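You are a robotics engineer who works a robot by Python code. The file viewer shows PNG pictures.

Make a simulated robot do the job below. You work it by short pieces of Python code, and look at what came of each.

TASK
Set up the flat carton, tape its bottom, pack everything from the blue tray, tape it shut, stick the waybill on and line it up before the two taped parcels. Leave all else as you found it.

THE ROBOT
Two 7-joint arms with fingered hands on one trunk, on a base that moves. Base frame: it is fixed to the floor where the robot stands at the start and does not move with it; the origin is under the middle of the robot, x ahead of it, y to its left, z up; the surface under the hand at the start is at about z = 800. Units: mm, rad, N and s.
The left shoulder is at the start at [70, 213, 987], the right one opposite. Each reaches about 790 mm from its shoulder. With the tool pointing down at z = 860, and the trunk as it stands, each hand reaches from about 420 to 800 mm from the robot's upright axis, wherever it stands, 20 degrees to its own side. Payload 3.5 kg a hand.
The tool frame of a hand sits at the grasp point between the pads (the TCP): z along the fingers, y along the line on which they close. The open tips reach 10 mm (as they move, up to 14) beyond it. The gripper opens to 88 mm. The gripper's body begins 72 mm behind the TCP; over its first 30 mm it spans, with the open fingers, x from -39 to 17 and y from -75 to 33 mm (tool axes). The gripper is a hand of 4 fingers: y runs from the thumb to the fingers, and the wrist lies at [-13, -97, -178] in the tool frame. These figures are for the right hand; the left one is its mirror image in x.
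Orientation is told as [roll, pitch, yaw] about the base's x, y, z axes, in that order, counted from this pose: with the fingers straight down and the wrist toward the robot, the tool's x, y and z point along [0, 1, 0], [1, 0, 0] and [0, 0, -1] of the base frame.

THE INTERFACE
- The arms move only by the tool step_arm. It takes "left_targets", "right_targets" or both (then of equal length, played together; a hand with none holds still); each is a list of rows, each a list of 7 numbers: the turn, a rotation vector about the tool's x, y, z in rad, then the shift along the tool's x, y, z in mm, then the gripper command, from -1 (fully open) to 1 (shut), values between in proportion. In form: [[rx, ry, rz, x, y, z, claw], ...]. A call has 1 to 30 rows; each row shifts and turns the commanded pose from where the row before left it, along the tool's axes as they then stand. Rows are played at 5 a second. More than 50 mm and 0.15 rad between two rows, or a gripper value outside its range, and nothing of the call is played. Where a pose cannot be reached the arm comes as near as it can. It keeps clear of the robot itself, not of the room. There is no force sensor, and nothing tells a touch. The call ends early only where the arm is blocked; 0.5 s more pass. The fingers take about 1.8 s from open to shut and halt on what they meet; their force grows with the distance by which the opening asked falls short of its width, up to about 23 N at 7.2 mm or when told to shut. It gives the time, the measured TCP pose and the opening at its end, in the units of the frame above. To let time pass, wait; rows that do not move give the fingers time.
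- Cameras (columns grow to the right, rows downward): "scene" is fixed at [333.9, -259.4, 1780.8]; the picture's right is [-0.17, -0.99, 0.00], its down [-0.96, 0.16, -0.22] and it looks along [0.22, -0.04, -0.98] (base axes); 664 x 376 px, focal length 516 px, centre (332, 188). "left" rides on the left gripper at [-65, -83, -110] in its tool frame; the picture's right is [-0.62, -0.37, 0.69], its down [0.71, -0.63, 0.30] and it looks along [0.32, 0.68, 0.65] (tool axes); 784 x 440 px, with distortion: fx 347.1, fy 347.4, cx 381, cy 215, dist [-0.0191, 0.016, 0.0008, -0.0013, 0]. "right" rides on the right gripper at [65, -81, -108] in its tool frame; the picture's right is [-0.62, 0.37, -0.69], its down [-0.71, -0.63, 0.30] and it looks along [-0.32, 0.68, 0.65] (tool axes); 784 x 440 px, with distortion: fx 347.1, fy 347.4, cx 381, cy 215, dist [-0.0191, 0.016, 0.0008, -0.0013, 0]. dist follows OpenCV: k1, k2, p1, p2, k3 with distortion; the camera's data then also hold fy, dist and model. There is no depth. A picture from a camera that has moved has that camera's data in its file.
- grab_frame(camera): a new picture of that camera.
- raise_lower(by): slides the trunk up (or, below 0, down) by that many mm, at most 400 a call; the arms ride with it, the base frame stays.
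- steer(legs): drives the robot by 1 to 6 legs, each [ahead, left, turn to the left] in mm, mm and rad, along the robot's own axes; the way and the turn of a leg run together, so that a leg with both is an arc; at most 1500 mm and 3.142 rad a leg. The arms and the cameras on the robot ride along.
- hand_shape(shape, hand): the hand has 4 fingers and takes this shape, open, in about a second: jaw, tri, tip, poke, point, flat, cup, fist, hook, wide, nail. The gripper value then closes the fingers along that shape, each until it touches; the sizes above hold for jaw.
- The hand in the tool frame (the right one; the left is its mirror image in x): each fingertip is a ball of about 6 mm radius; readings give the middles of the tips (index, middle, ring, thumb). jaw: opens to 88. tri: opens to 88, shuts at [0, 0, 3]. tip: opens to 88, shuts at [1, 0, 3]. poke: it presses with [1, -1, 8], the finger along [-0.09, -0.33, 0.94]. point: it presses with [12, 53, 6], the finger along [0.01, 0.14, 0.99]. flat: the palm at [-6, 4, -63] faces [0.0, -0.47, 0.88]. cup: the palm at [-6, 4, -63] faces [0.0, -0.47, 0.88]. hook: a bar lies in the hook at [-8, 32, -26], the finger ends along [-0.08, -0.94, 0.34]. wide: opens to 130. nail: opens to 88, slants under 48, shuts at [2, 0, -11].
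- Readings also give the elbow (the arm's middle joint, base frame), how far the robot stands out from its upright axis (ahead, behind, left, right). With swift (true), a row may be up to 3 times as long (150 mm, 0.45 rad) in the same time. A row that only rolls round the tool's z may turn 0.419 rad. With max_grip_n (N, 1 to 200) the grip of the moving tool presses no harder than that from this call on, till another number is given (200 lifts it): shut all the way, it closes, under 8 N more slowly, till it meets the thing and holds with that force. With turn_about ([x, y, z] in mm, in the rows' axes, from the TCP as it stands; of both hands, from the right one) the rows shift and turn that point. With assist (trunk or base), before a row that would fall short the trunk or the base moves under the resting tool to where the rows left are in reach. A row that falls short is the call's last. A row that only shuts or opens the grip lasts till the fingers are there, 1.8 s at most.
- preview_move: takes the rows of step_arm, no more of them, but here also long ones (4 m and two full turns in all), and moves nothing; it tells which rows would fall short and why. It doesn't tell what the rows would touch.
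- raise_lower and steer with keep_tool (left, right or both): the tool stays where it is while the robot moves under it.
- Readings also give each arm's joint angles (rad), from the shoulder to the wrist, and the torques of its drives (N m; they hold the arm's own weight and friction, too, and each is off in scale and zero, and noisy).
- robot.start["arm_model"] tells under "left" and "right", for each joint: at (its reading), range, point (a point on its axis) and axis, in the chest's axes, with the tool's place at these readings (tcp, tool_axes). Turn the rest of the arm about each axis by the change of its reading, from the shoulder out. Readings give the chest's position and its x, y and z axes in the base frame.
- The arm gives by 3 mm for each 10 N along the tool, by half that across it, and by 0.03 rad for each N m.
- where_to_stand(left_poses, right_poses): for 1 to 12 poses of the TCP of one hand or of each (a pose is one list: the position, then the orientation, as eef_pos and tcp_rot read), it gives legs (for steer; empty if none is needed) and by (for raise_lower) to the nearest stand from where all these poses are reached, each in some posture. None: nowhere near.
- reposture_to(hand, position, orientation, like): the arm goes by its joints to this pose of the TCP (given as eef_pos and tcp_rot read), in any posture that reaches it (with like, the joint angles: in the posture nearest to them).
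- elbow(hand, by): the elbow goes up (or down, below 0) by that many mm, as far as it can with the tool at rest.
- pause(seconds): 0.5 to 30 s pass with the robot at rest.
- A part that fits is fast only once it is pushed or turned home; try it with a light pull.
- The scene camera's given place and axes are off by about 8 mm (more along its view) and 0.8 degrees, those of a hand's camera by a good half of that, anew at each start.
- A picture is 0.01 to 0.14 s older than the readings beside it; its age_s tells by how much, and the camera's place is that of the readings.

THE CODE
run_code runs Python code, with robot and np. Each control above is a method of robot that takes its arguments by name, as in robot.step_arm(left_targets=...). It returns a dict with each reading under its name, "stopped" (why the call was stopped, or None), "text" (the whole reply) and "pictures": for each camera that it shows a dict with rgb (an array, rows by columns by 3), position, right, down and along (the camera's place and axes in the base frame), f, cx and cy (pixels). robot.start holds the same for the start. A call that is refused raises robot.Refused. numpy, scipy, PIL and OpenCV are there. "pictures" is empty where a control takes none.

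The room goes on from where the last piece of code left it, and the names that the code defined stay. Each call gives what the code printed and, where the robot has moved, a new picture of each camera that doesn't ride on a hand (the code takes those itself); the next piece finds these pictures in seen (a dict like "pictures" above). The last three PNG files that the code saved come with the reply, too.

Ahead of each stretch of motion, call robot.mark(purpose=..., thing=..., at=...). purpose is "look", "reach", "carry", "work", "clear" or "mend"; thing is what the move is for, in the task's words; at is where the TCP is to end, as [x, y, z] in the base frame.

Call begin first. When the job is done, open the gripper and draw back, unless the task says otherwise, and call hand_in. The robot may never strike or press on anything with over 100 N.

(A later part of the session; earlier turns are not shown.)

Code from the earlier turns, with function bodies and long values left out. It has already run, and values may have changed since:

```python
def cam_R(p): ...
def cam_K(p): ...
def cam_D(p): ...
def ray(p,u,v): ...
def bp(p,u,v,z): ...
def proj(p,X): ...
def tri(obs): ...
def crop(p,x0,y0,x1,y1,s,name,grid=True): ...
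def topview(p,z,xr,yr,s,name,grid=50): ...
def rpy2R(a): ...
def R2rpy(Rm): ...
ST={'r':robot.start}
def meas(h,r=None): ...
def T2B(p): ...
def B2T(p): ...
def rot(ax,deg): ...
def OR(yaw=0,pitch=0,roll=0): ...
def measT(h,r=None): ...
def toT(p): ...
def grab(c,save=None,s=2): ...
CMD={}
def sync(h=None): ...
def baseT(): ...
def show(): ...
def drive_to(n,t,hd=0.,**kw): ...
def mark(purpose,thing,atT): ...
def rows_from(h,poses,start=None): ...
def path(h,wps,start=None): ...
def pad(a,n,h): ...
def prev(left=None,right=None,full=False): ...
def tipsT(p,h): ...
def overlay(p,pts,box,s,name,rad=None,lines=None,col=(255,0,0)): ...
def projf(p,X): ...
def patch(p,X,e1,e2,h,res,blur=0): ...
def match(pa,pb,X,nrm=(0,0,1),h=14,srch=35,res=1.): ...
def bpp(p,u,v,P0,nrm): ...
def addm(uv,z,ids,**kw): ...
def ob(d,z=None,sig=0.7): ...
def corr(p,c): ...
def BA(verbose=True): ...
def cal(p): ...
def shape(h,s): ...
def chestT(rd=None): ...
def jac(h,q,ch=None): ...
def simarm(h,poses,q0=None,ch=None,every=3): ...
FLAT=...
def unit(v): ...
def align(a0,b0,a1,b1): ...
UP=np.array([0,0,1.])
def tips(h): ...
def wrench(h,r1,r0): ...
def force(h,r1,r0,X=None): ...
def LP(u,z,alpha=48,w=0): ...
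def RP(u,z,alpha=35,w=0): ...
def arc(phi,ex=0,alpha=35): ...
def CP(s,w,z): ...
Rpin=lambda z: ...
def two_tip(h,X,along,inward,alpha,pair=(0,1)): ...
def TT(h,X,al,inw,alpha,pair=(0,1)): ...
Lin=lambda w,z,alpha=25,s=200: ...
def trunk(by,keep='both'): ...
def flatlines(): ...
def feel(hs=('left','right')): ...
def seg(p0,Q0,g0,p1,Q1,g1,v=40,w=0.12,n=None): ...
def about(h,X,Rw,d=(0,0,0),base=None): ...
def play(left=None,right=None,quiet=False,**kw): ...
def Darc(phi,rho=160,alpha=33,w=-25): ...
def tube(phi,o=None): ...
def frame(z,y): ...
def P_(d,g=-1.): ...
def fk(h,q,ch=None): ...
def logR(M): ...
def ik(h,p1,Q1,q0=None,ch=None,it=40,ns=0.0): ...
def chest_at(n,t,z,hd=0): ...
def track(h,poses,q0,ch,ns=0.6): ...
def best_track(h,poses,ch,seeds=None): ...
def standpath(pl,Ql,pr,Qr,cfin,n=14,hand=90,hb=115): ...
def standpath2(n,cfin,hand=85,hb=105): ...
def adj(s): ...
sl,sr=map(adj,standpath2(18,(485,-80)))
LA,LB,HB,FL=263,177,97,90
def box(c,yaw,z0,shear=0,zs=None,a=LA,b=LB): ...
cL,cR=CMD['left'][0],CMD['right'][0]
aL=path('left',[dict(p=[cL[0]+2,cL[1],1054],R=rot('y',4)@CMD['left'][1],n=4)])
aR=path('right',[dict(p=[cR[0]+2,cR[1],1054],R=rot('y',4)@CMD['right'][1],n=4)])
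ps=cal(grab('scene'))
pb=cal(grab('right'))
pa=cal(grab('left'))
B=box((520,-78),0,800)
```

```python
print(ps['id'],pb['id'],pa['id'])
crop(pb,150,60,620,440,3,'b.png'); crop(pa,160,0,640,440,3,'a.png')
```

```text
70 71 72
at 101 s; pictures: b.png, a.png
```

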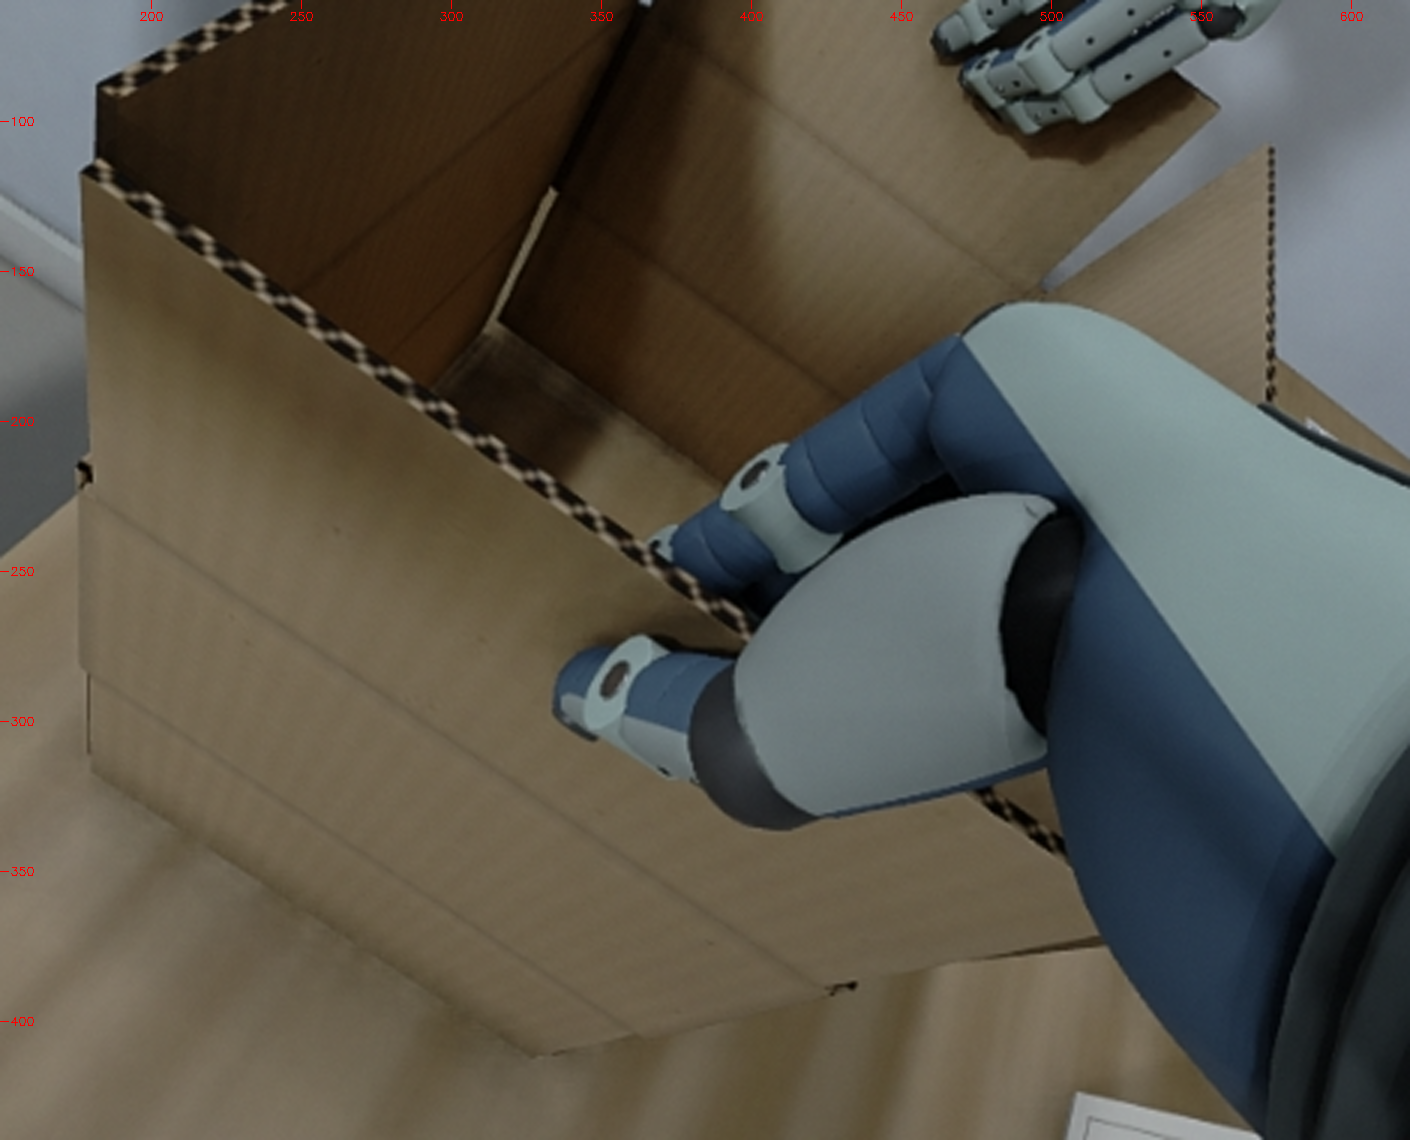

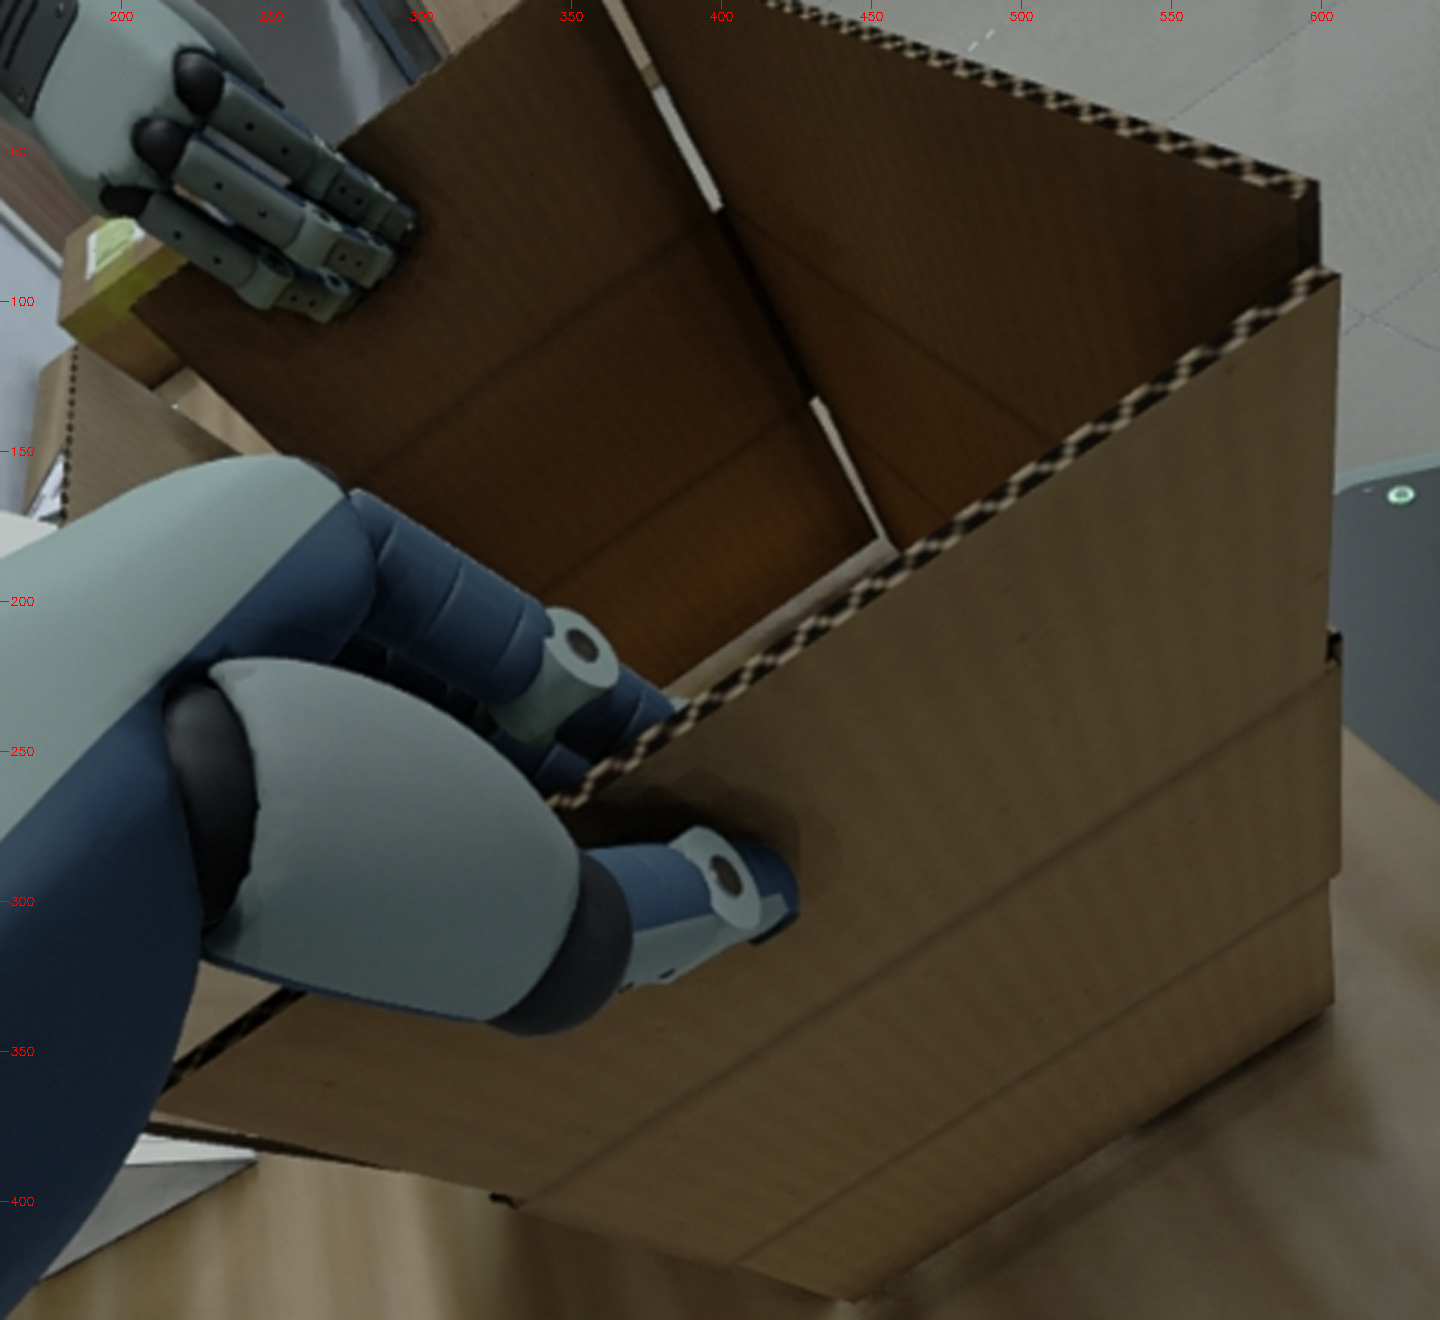

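```python
crop(pa,120,40,260,220,6,'a.png')
for uv in [(172,125),(168,160),(178,165),(180,105),(210,128)]: print(uv,bp(pa,*uv,800),bp(pa,*uv,900))
for nm,o in [('B top L',[(ps,236,129.3),(pb,573.3,108.5)]),('A top near',[(ps,200,262.3),(pa,602.5,90)]),('C top L',[(ps,203.3,265.8),(pa,596.5,61.5)]),
 ('C top R',[(ps,395.8,295.8),(pb,184,89)]),('D top near',[(ps,404,293.3),(pb,179,114.5)]),('D top far',[(ps,418.3,167.8),(pa,203,102.5)]),
 ('AC crease',[(pb,365,61.5),(pa,604,214)]),('CD crease',[(pb,177,217),(pa,399,69)]),('CD low',[(pb,177,282),(pa,431,132.5)]),('AC low',[(pb,333.5,122),(pa,605,291)]),('CD foot',[(pb,180,314),(pa,455,179)]),('AC foot',[(pb,313,168),(pa,603,333)])]:
    X,e=tri(o); print(nm,X,np.round(e[0],1))
```

```text
(172, 125) [ 1016.5 -1159.    800. ] [ 883.4 -818.5  900. ]
(168, 160) [1016.  -921.2  800. ] [ 883.  -643.5  900. ]
(178, 165) [ 973.9 -846.3  800. ] [ 852.1 -588.4  900. ]
(180, 105) [  987.1 -1289.    800. ] [ 861.8 -914.2  900. ]
(210, 128) [ 856.6 -928.1  800. ] [ 765.7 -648.6  900. ]
B top L [ 628.    44.4 1083.4] 0.2
A top near [ 437.2   53.2 1088.1] 0.4
C top L [ 433.1   46.4 1093.8] 0.3
C top R [ 434.7 -208.5 1084.4] 0.9
D top near [ 440.3 -218.5 1081.7] 0.1
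D top far [ 613.3 -217.5 1076.4] 1.3
AC crease [430.8  48.1 997.2] 3.1
CD crease [ 434.  -211.7  991.9] 1.1
CD low [ 432.5 -211.8  895.2] 0.2
AC low [427.9  51.9 899.8] 1.0
CD foot [ 430.8 -207.1  802.7] 0.8
AC foot [428.   53.8 804. ] 1.1
at 101 s; pictures: a.png
```

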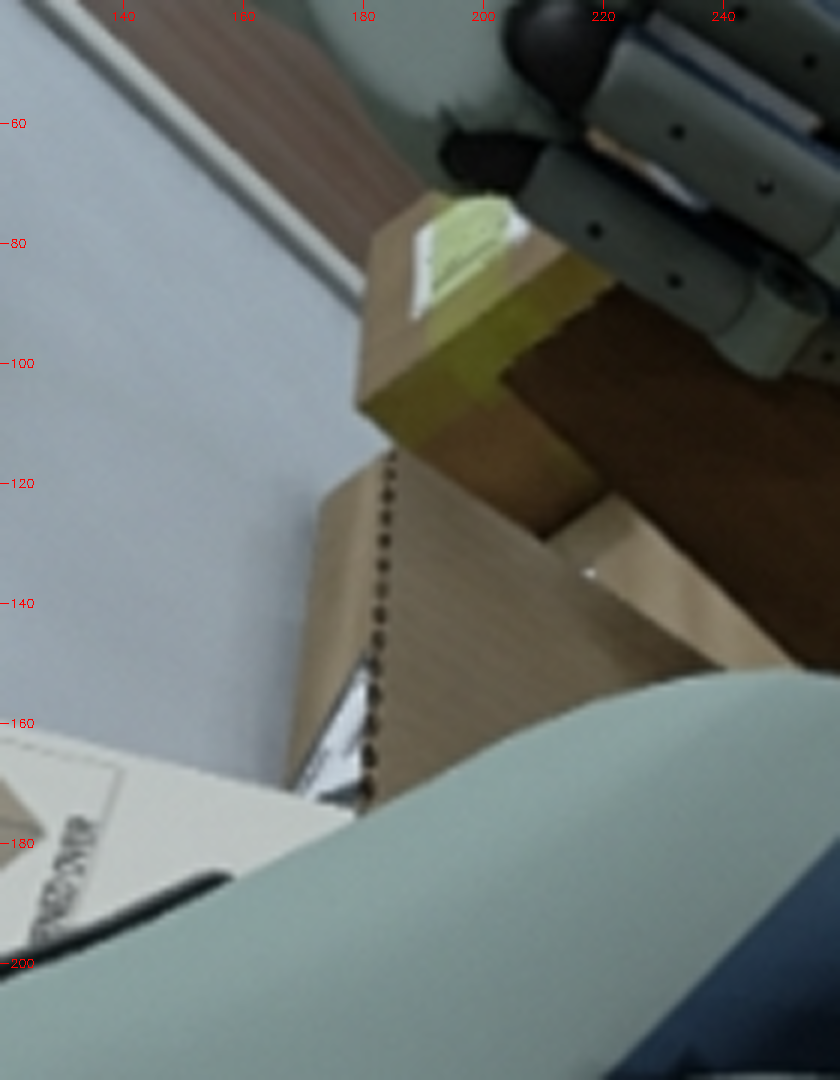

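```python
CR={'left':np.array([534,51,993.]),'right':np.array([534,-211,993.])}; SG={'left':1,'right':-1}
base0={h:CMD[h] for h in CMD}
def pinchfold(h,th): return about(h,CR[h],rot('x',SG[h]*th),d=[0,0,-2],base=base0[h])
aL=path('left',[dict(**pinchfold('left',t),n=1) for t in (4,9,14,19,24,28)]); aR=path('right',[dict(**pinchfold('right',t),n=1) for t in (5,11,16,22,27,32)])
r=prev(aL,aR)
if 'every row is in reach' in r:
    mark('work','short bottom flaps',aR[-1][0]); play(aL,aR); feel()
    ps=cal(grab('scene')); pb=cal(grab('right','b.png',1)); overlay(ps,None,(160,100,480,356),3,'c.png',lines=B)
```

```text
every row is in reach
left fingertips at the last pose, as now bent (base frame): [[505.0, -154.0, 1044.0], [519.0, -157.0, 1041.0], [531.0, -161.0, 1038.0], [512.0, -146.0, 1048.0]]
right fingertips at the last pose, as now bent (base frame): [[440.0, -342.0, 1044.0], [451.0, -348.0, 1039.0], [465.0, -354.0, 1037.0], [441.0, -352.0, 1049.0]]
left [ 532.8   21.6 1044.8] rpy [-21.   27.6 -90.3] w 0.0 jaw elb [ 333.4   48.9 1350. ]  err [-2.4  0.7  0.7] [0.  0.  0.1]
right [ 534.8 -180.2 1045.3] rpy [20.4 32.7 89.1] w 0.0 jaw elb [ 340.7 -300.6 1277. ]  err [-0.4  1.2  0.8] [-0.5 -0.2 -0.3]
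t 103.5 base [-4.777, -196.759, -0.004] chest z 1213.9 stopped None
left F [ 0.3 -0.8  2. ] tips [ 526.9   21.9 1043.6] [ 541.2   22.9 1039.7] [ 555.4   23.1 1038.4] [ 531.7   31.9 1046.8]
right F [ 4.7  0.3 -1.2] tips [ 530.5 -180.3 1043.8] [ 542.5 -180.1 1040.1] [ 556.6 -181.9 1035.8] [ 533.4 -189.4 1047.6]
at 103 s; pictures: scene, b.png, c.png
```

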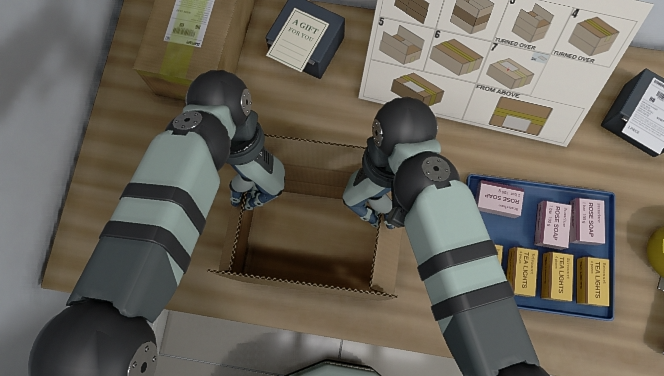

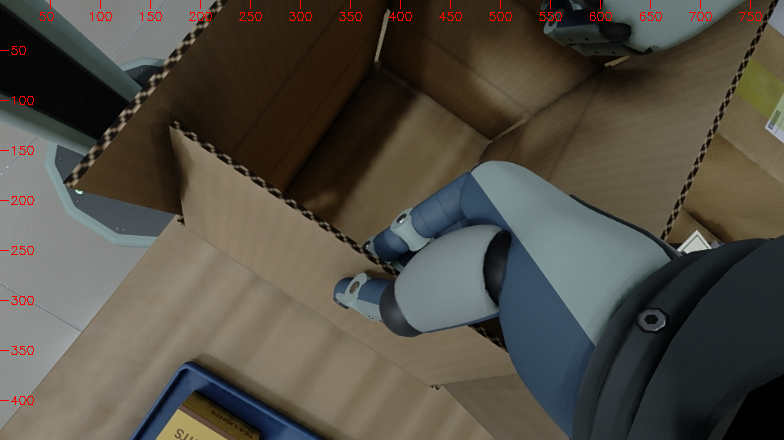

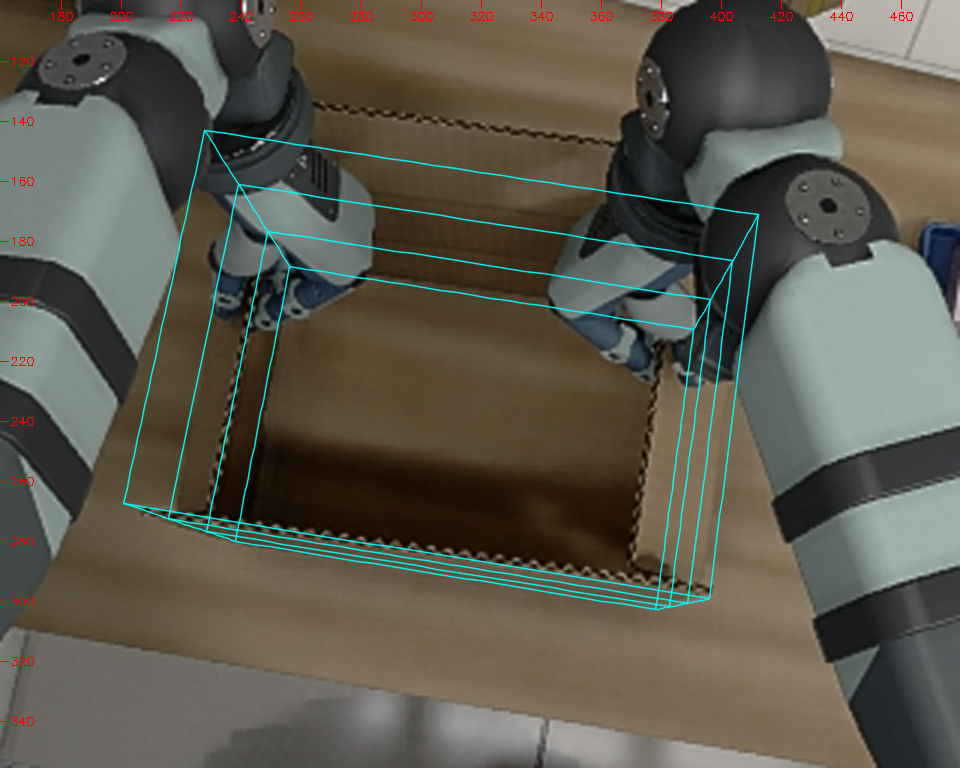

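```python
def thumbfold(h,th,psi,tilt,w,rho=60,nn=528):
    s=SG[h]; t=np.radians(th); a=rho*np.sin(t)-8*np.cos(t); z=rho*np.cos(t)+8*np.sin(t)
    X=np.array([nn,CR[h][1]-s*a,CR[h][2]+z]); Q=rot('x',s*psi)@rot('y',tilt)@frame([0,0,-1],[0,-s,0])
    return dict(p=X-Q@np.array([0,-(w/2+5),3]),R=Q,g=1-2*w/88)
sched=[(31,27,20,6),(34,22,19,14),(39,16,18,22),(46,10,16,30),(54,4,14,36),(63,-2,12,36),(72,-7,10,36),(81,-11,9,36),(90,-14,8,36),(99,-15,8,36),(108,-15,8,36),(116,-15,8,36)]
aL=path('left',[dict(**thumbfold('left',*s),n=1) for s in sched]); aR=path('right',[dict(**thumbfold('right',*s),n=1) for s in sched])
print(len(aL),len(aR),aL[0][0]-CMD['left'][0],aR[0][0]-CMD['right'][0])
r=prev(aL,aR)
if 'every row is in reach' in r:
    play(aL[:7],aR[:7]); feel()
    ps=cal(grab('scene')); pb=cal(grab('right','b.png',1));pa=cal(grab('left','a.png',1)); overlay(ps,None,(160,100,480,356),3,'c.png',lines=B)
```

```text
12 12 [-6.1 -2.3  3.4] [-6.3  2.9  2.9]
every row is in reach
left fingertips at the last pose, as now bent (base frame): [[483.0, -198.0, 982.0], [496.0, -204.0, 982.0], [509.0, -208.0, 983.0], [490.0, -191.0, 979.0]]
right fingertips at the last pose, as now bent (base frame): [[451.0, -292.0, 983.0], [464.0, -295.0, 982.0], [477.0, -300.0, 982.0], [451.0, -303.0, 979.0]]
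left [ 525.3  -27.5 1028.4] rpy [ -9.9  -6.5 -89.9] w 37.1 jaw elb [ 311.3  150.  1326.2]  err [-3.2 -1.4  3.5] [ 0.5 -0.1  0.1]
right [ 526.6 -132.6 1028.1] rpy [10.1 -6.8 90.2] w 37.5 jaw elb [ 351.  -406.2 1309.3]  err [-1.9  1.3  3.2] [-0.2  0.1  0.2]
t 105.3 base [-4.809, -196.664, -0.004] chest z 1215.9 stopped None
left F [ 0.3 -5.3 -6.5] tips [ 518.8  -50.8 1029.5] [ 532.9  -51.7 1025.8] [ 548.6  -52.2 1026.8] [ 524.2   -1.3 1024.7]
right F [ 2.5  2.1 -7. ] tips [ 521.1 -109.4 1028.8] [ 536.1 -109.5 1025.2] [ 549.2 -108.6 1026. ] [ 525.2 -157.9 1024.5]
at 105 s; pictures: scene, b.png, a.png, c.png
```

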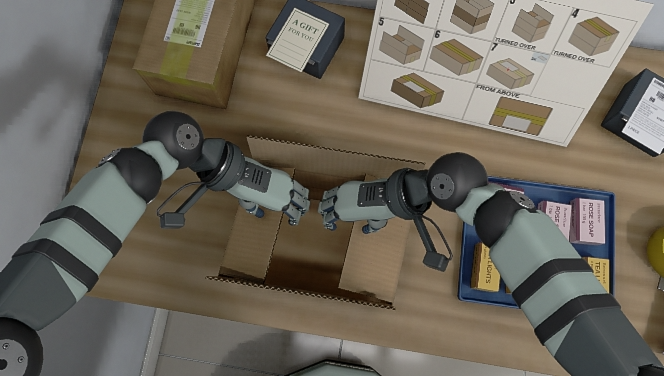

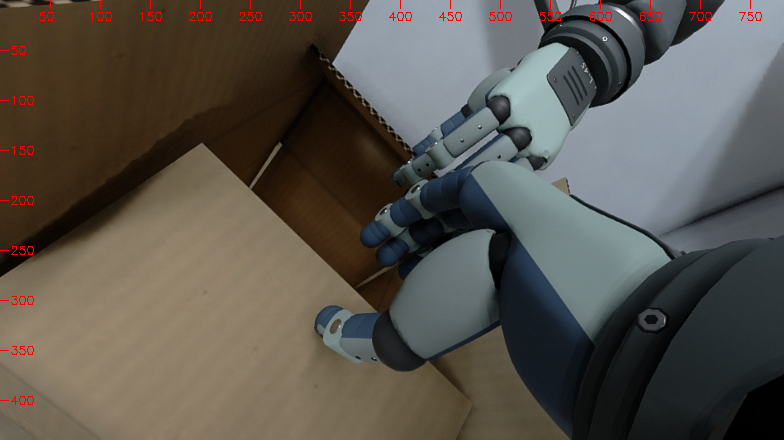

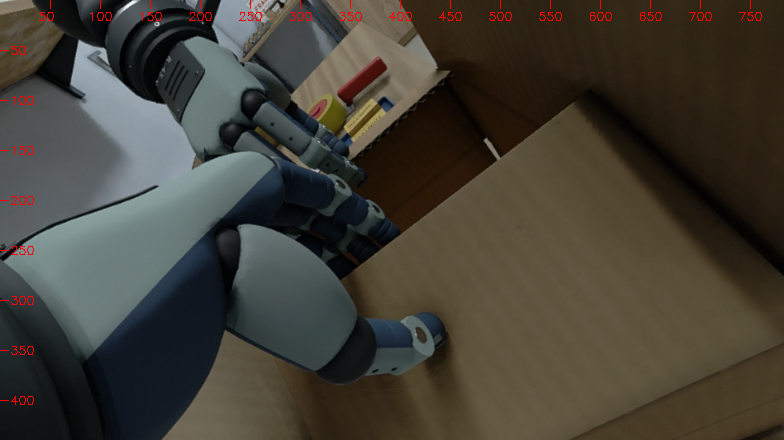

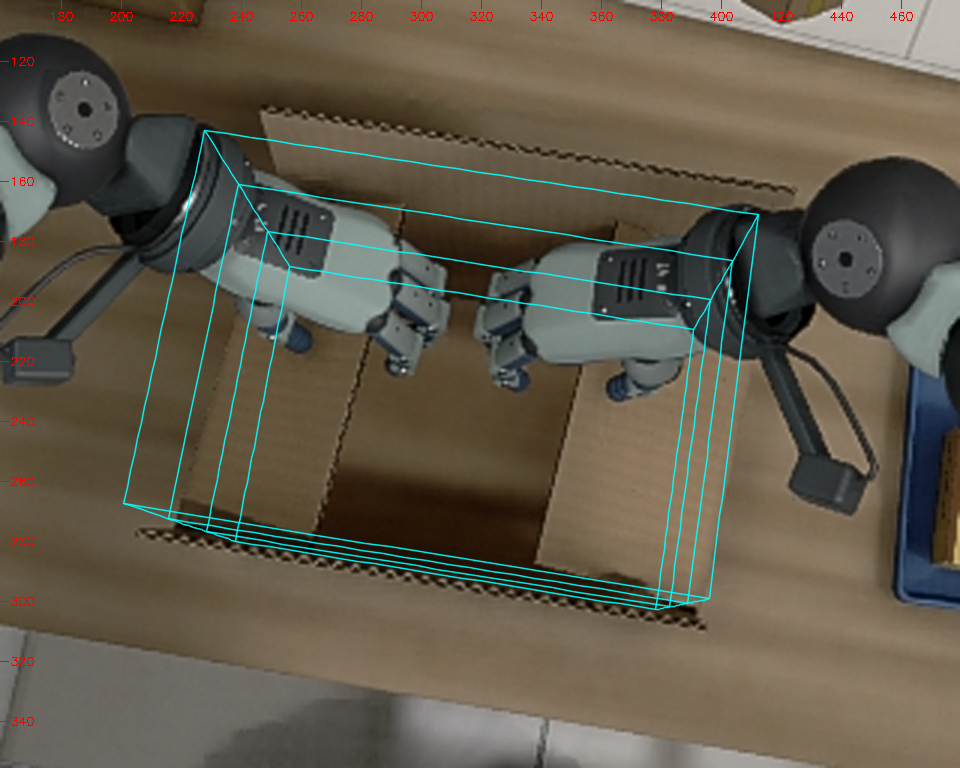

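```python
play(aL[7:],aR[7:]); feel()
ps=cal(grab('scene')); pb=cal(grab('right','b.png',1));pa=cal(grab('left','a.png',1)); overlay(ps,None,(160,100,480,356),3,'c.png',lines=B)
```

```text
left [528.2 -30.3 987.8] rpy [ -7.7 -14.8 -90.1] w 35.8 jaw elb [ 315.9  167.2 1279.3]  err [-0.2 -2.4  5.1] [ 0.2 -0.3 -0. ]
right [ 525.7 -130.3  984.2] rpy [  8.  -14.8  90.1] w 35.3 jaw elb [ 360.  -422.  1275.6]  err [-2.7  1.8  1.5] [-0.2  0.   0.1]
t 106.8 base [-4.777, -196.759, -0.004] chest z 1216.6 stopped None
left F [-1.6 -0.4 -3.4] tips [521.6 -53.3 992. ] [535.9 -54.6 988.9] [551.6 -54.8 990.6] [527.6  -7.2 980.4]
right F [ 1.2  2.8 -5. ] tips [ 520.3 -107.4  987.9] [ 535.4 -105.8  985.2] [ 548.5 -106.5  986.2] [ 525.4 -153.9  974.6]
at 107 s; pictures: scene, b.png, a.png, c.png
```

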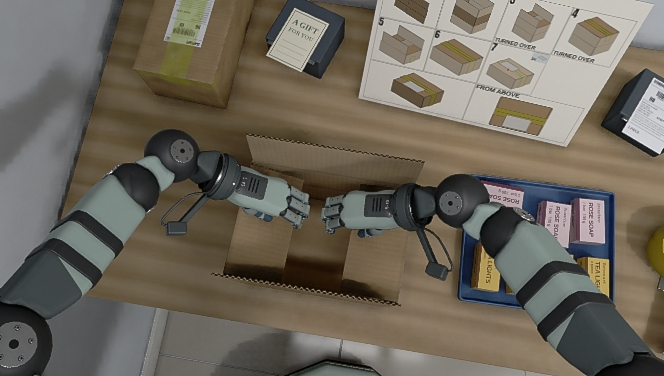

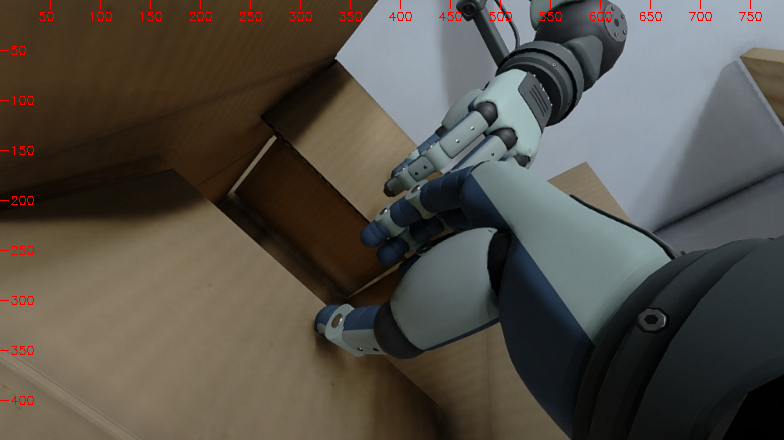

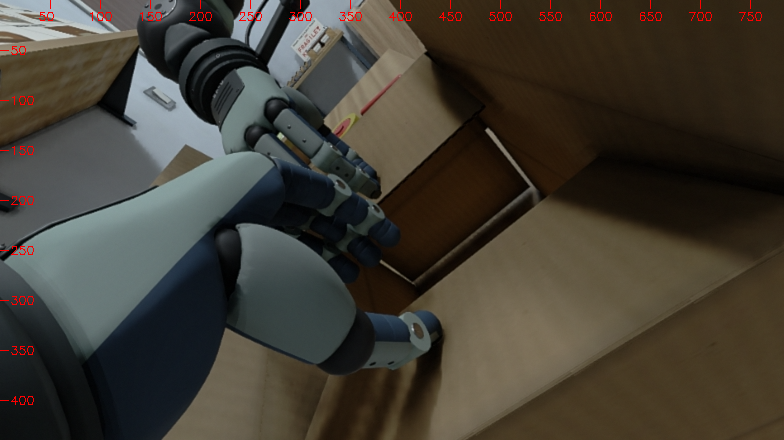

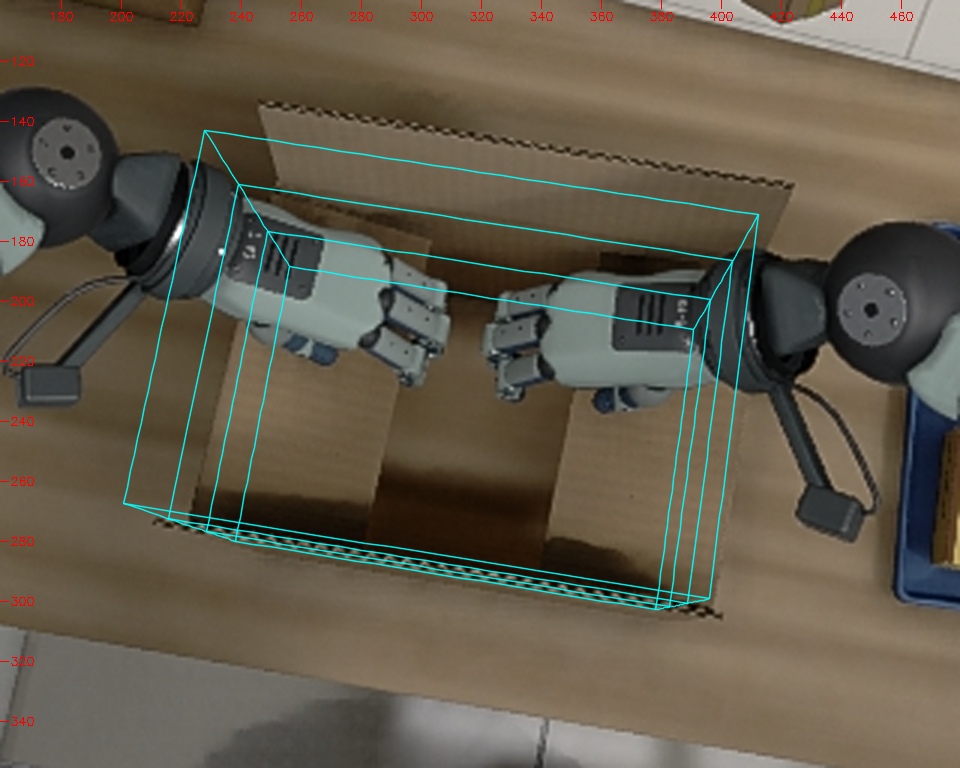

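```python
CR['left'][1]=43; CR['right'][1]=-217
sched=[(104,-15,8,36),(92,-15,8,36),(80,-15,8,36),(68,-15,8,36)]
aL=path('left',[dict(**thumbfold('left',*s,rho=58),n=1) for s in sched]); aR=path('right',[dict(**thumbfold('right',*s,rho=60),n=1) for s in sched])
mark('clear','short bottom flaps',aR[-1][0]); play(aL,aR); feel()
ps=cal(grab('scene')); pb=cal(grab('right'));pa=cal(grab('left'))
def flaps(c,yaw,zc,angs,a=LA,b=LB):
    """angs: left, right, near, far fold angles (deg)"""
    ea=rot('z',yaw)@[0,1,0]; eb=rot('z',yaw)@[1,0,0]; c=np.array([c[0],c[1],zc]); out=[]
    for th,o,e,hw,d in zip(angs,(ea,-ea,-eb,eb),(eb,eb,ea,ea),(b/2-3,b/2-3,a/2-3,a/2-3),(a/2,a/2,b/2,b/2)):
        if th is None: continue
        t=np.radians(th); m=c+o*d; v=(UP*np.cos(t)-o*np.sin(t))*FL
        out.append([m+e*hw,m+e*hw+v,m-e*hw+v,m-e*hw,m+e*hw])
    return out
B=box((516,-87),0,803,zs=[0,92,189])+flaps((516,-87),0,992,(80,80,0,-11))
overlay(ps,None,(160,100,480,356),3,'c.png',lines=B);overlay(pb,None,(0,0,784,440),1,'b.png',lines=B);overlay(pa,None,(0,0,784,440),1,'a.png',lines=B)
```

```text
left [ 526.9  -28.5 1032.5] rpy [ -7.8 -14.9 -90. ] w 40.2 jaw elb [ 304.5  176.  1305.1]  err [-1.5  0.7  1.5] [ 0.1 -0.2  0. ]
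right [ 526.4 -143.3 1033.4] rpy [  8.  -14.9  90. ] w 38.7 jaw elb [ 348.8 -438.3 1307.4]  err [-2.  -0.4  1.7] [-0.1  0.   0. ]
t 108.2 base [-4.809, -196.664, -0.004] chest z 1216.8 stopped None
left F [-0.2 -5.5 -2. ] tips [ 520.4  -51.5 1036.7] [ 534.7  -52.8 1033.7] [ 550.3  -53.  1035.3] [ 526.3   -0.7 1022.5]
right F [ 1.6  3.4 -2.6] tips [ 521.  -120.4 1037.1] [ 536.2 -118.8 1034.4] [ 549.2 -119.5 1035.5] [ 525.7 -170.2 1023.2]
at 108 s; pictures: scene, c.png, b.png, a.png
```

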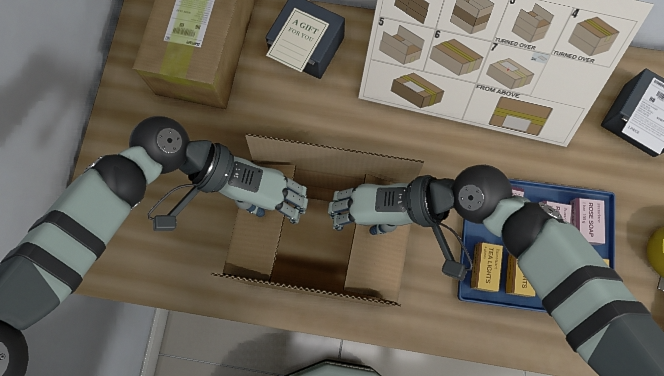

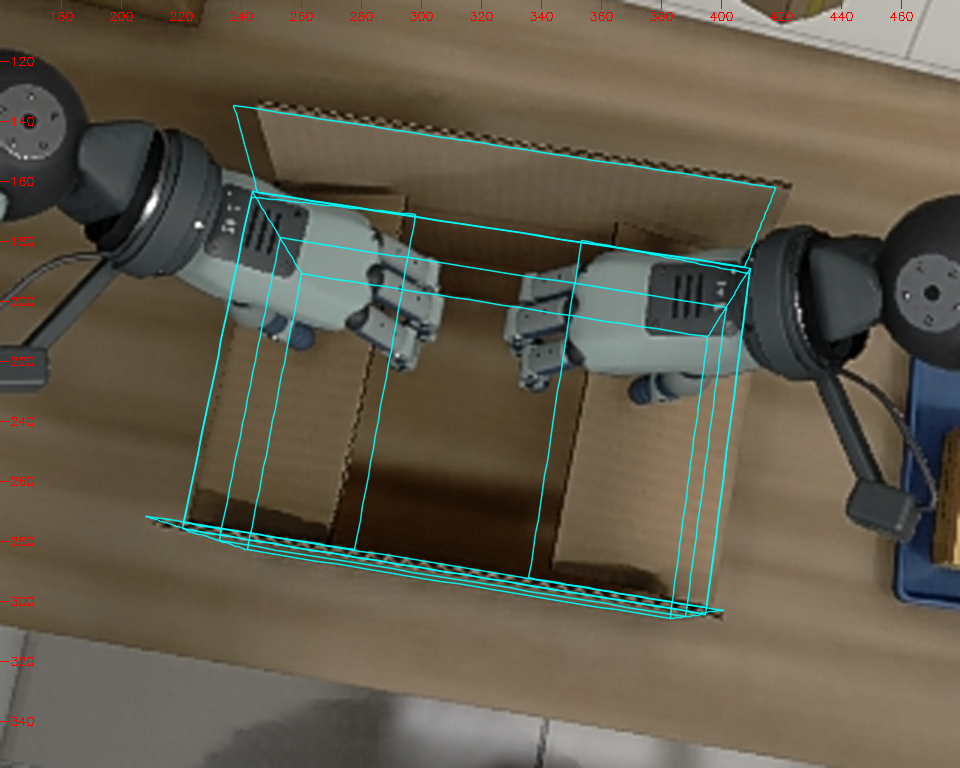

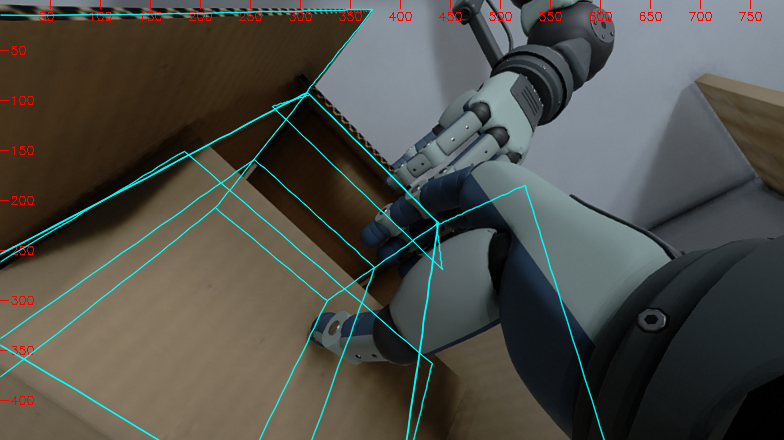

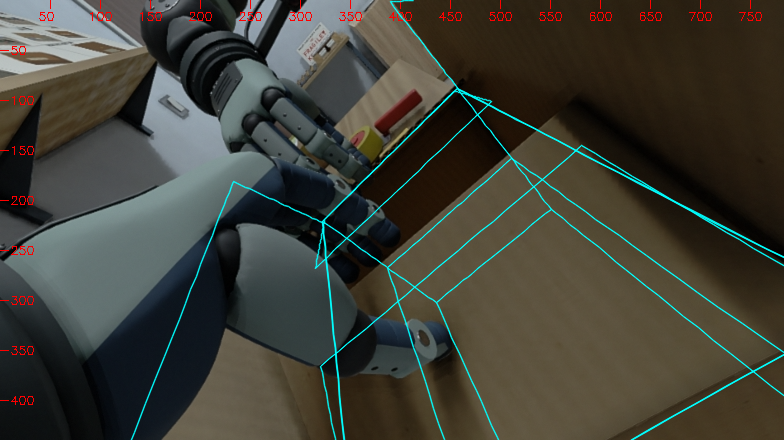

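```python
aR=path('right',[dict(**thumbfold('right',*s,rho=rho),n=1) for s,rho in [((58,-15,8,36),62),((48,-15,8,40),68),((38,-15,8,44),78)]])
play(right=aR); feel()
ps=cal(grab('scene')); pb=cal(grab('right'));pa=cal(grab('left'))
B=box((517,-91),0,803,zs=[0,92,189])+flaps((517,-91),0,992,(64,50,0,-11))
overlay(ps,None,(160,100,480,356),3,'c.png',lines=B);overlay(pb,None,(0,0,784,440),1,'b.png',lines=B);overlay(pa,None,(0,0,784,440),1,'a.png',lines=B)
```

```text
left [ 526.7  -28.8 1032.9] rpy [ -7.8 -14.8 -90. ] w 35.4 jaw elb [ 303.2  176.  1306.8]  err [-1.7  0.4  1.9] [ 0.2 -0.2  0. ]
right [ 524.  -149.2 1071.2] rpy [  8.  -14.9  90. ] w 43.7 jaw elb [ 340.9 -447.4 1330.1]  err [-4.4  0.8  2. ] [-0.1  0.   0. ]
t 109.3 base [-4.777, -196.759, -0.004] chest z 1216.8 stopped None
left F [-0.1 -4.2 -1.5] tips [ 520.2  -51.8 1037.1] [ 534.5  -53.1 1034.1] [ 550.1  -53.3 1035.7] [ 526.5   -6.  1025. ]
right F [ 1.   2.2 -1.1] tips [ 518.8 -121.8 1075.7] [ 533.3 -120.9 1073.6] [ 546.2 -121.4 1075.8] [ 523.3 -176.1 1061. ]
at 109 s; pictures: scene, c.png, b.png, a.png
```

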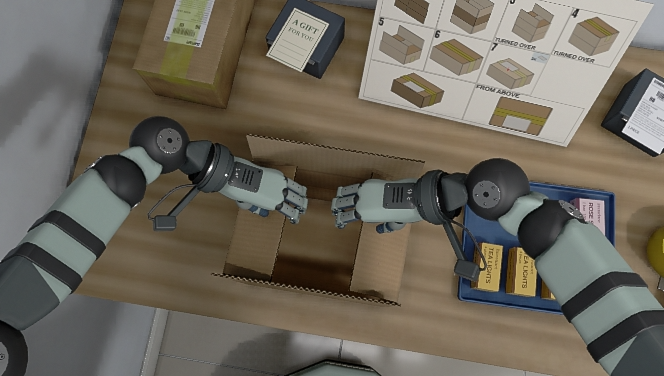

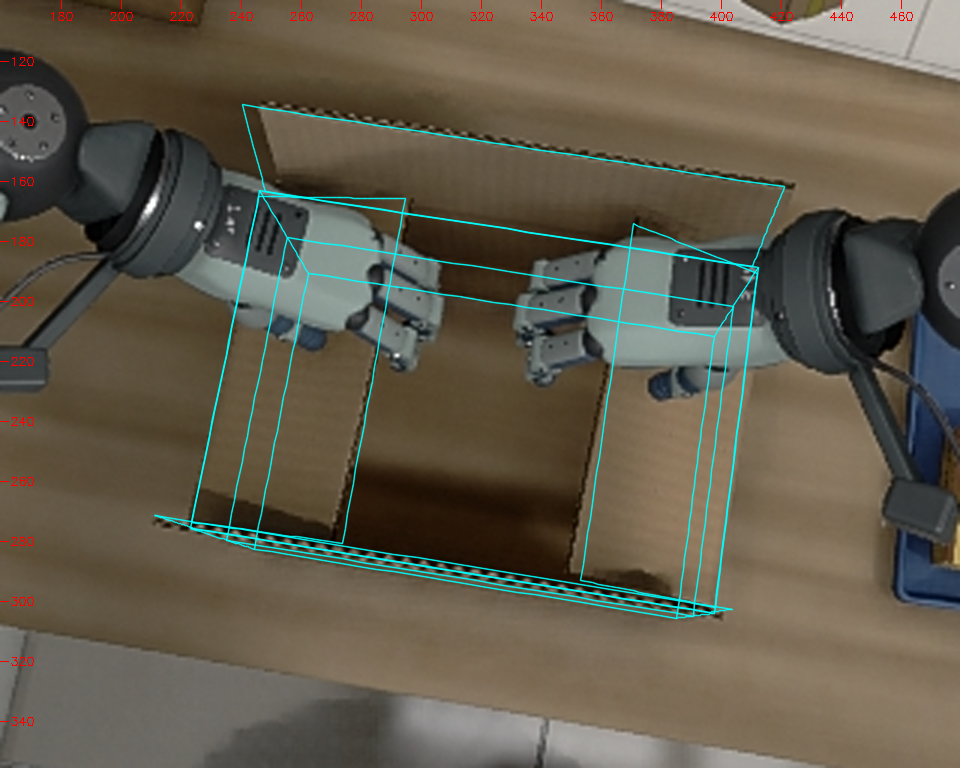

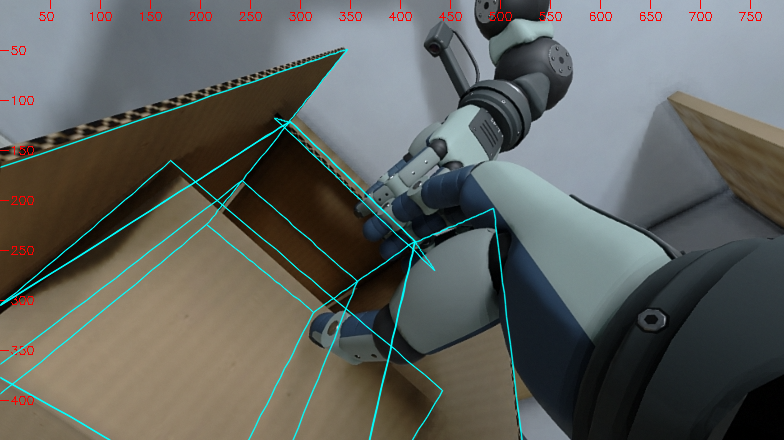

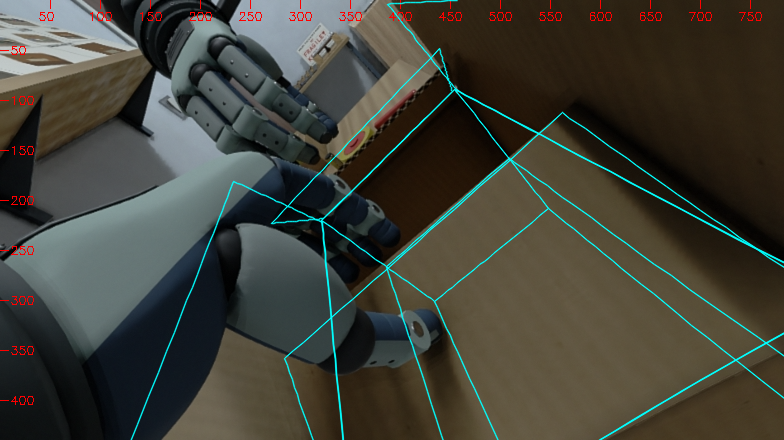

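```python
CC=np.array([517,-91,993.])
mark('reach','short bottom flaps',[560,-91,1040])
QH=frame([0,0,-1],[0,1,0])
def nearflap(th,rho=70,tt=-35,pitch=-25,yaw=-10,c=None):
    c=CC if c is None else c; t=np.radians(th); X=np.array([c[0]-LB/2+rho*np.sin(t)-8*np.cos(t),tt,c[2]+3+rho*np.cos(t)+8*np.sin(t)])
    Q=OR(yaw,pitch); return dict(p=X-Q@np.array([8.5,51,2]),R=Q,g=-1.)
w0=nearflap(-12)
aL=path('left',[dict(d=[0,15,45],n=2),dict(d=[-10,60,45],n=2,g=-1.),dict(p=w0['p']+[-10,60,60],R=OR(-35,-15),w=.14),dict(**w0,w=.14)])
aR=path('right',[dict(d=[0,-5,25],n=2,g=-1.)])
r=prev(aL,aR); print(len(aL))
play(aL[:5],aR,quiet=True); shape('right','wide')
```

```text
left hand would fall short: row 12, 13, 14, 15, 16 (row 12: joint 1, 4 at its end (1 is at the shoulder); short by 22.0 mm and 0.122 rad; the last pose is in reach with the trunk moved by -250.0 mm; with assist the robot looks for a place from which the rows are in reach)
left fingertips at the last pose, as now bent (base frame): [[341.0, -167.0, 1051.0], [349.0, -154.0, 1051.0], [355.0, -141.0, 1055.0], [306.0, -140.0, 1032.0]]
right fingertips at the last pose, as now bent (base frame): [[450.0, -290.0, 1101.0], [464.0, -294.0, 1098.0], [477.0, -299.0, 1100.0], [437.0, -343.0, 1086.0]]
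16
right wide [[4.1, 68.6, -11.1], [-9.5, 69.8, -9.3], [-23.0, 68.8, -13.1], [-2.2, -69.8, -11.5]] 127.9
at 112 s; pictures: scene
```

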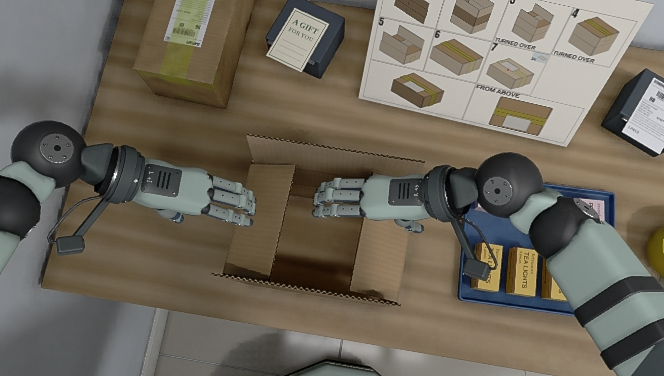

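```python
shape('left','flat'); FLAT['left']=np.array(ST['r']['left_fingertips'])
def nearflap(th,rho=72,tt=-25,pitch=5,yaw=-58,c=None):
    c=CC if c is None else c; t=np.radians(th); X=np.array([c[0]-LB/2+rho*np.sin(t)-8*np.cos(t),tt,c[2]+3+rho*np.cos(t)+8*np.sin(t)])
    Q=OR(yaw,pitch); return dict(p=X-Q@FLAT['left'][2],R=Q,g=-1.)
w0=nearflap(-14)
print(CMD['left'][0],w0['p'])
aL=path('left',[dict(p=w0['p']+[0,25,65],R=w0['R'],w=.14),dict(**w0,n=2)])
fold=path('left',[dict(**nearflap(t),n=1) for t in (0,10,20,31,42,54,66,78,90,100,110)],start=aL[-1])
def Rhold(z,nn=560): return dict(p=np.array([nn,-91,z-11]),R=QH)
aR=path('right',[dict(**Rhold(1070),v=30),dict(**Rhold(1045),n=2),dict(**Rhold(995),n=5)])
r=prev(aL+fold,aR); print(len(aL),len(aR))
```

```text
left flat [[-9.0, 77.4, -17.2], [8.5, 85.9, -12.6], [27.1, 76.7, -14.7], [-42.4, 42.6, -37.2]] 0.2
[ 497.2   43.2 1118.7] [ 339.2   26.5 1056. ]
every row is in reach
left fingertips at the last pose, as now bent (base frame): [[426.0, -196.0, 983.0], [445.0, -200.0, 978.0], [461.0, -187.0, 981.0], [386.0, -170.0, 1006.0]]
right fingertips at the last pose, as now bent (base frame): [[516.0, -200.0, 998.0], [529.0, -203.0, 997.0], [542.0, -208.0, 1000.0], [474.0, -334.0, 999.0]]
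7 10
at 113 s; pictures: scene
```

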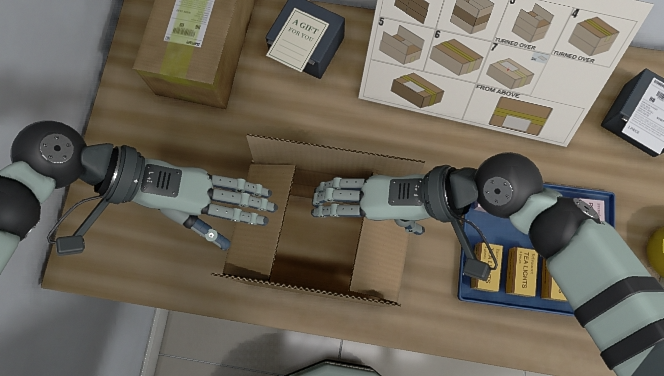

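```python
aR=path('right',[dict(n=2),dict(**Rhold(1070),v=30),dict(**Rhold(1045),n=2),dict(**Rhold(995),n=5)])
mark('work','short bottom flaps',aR[-1][0]); play(aL,aR); 
r0=dict(ST['r']); feel()
ps=cal(grab('scene')); pb=cal(grab('right'));pa=cal(grab('left'))
B=box((517,-91),0,803,zs=[0,92,189])+flaps((517,-91),0,992,(90,90,0,-11))
overlay(ps,None,(160,100,480,356),3,'c.png',lines=B);overlay(pb,None,(0,0,784,440),1,'b.png',lines=B);overlay(pa,None,(0,0,784,440),1,'a.png',lines=B)
```

```text
left [ 338.    23.5 1055.3] rpy [ -0.2   5.1 -58. ] w 0.2 flat elb [ 126.8  297.8 1284.6]  err [-1.2 -3.  -0.7] [-0.   0.2  0. ]
right [557.1 -89.9 988.7] rpy [-0.4 -0.5 89.9] w 130.1 wide elb [ 346.1 -345.6 1286.4]  err [-2.9  1.1  4.7] [ 0.5 -0.4 -0.1]
t 117.3 base [-4.777, -196.759, -0.004] chest z 1216.2 stopped None
left F [0. 0. 0.] tips [ 374.8  -52.4 1069.4] [ 392.   -46.5 1060.2] [ 404.9  -32.1 1067.7] [ 336.5  -38.2 1090.5]
right F [0. 0. 0.] tips [ 553.   -19.3 1001.4] [565.9 -18.4 999.8] [ 580.5  -18.6 1003.1] [ 557.  -160.6 1000.9]
at 117 s; pictures: scene, c.png, b.png, a.png
```

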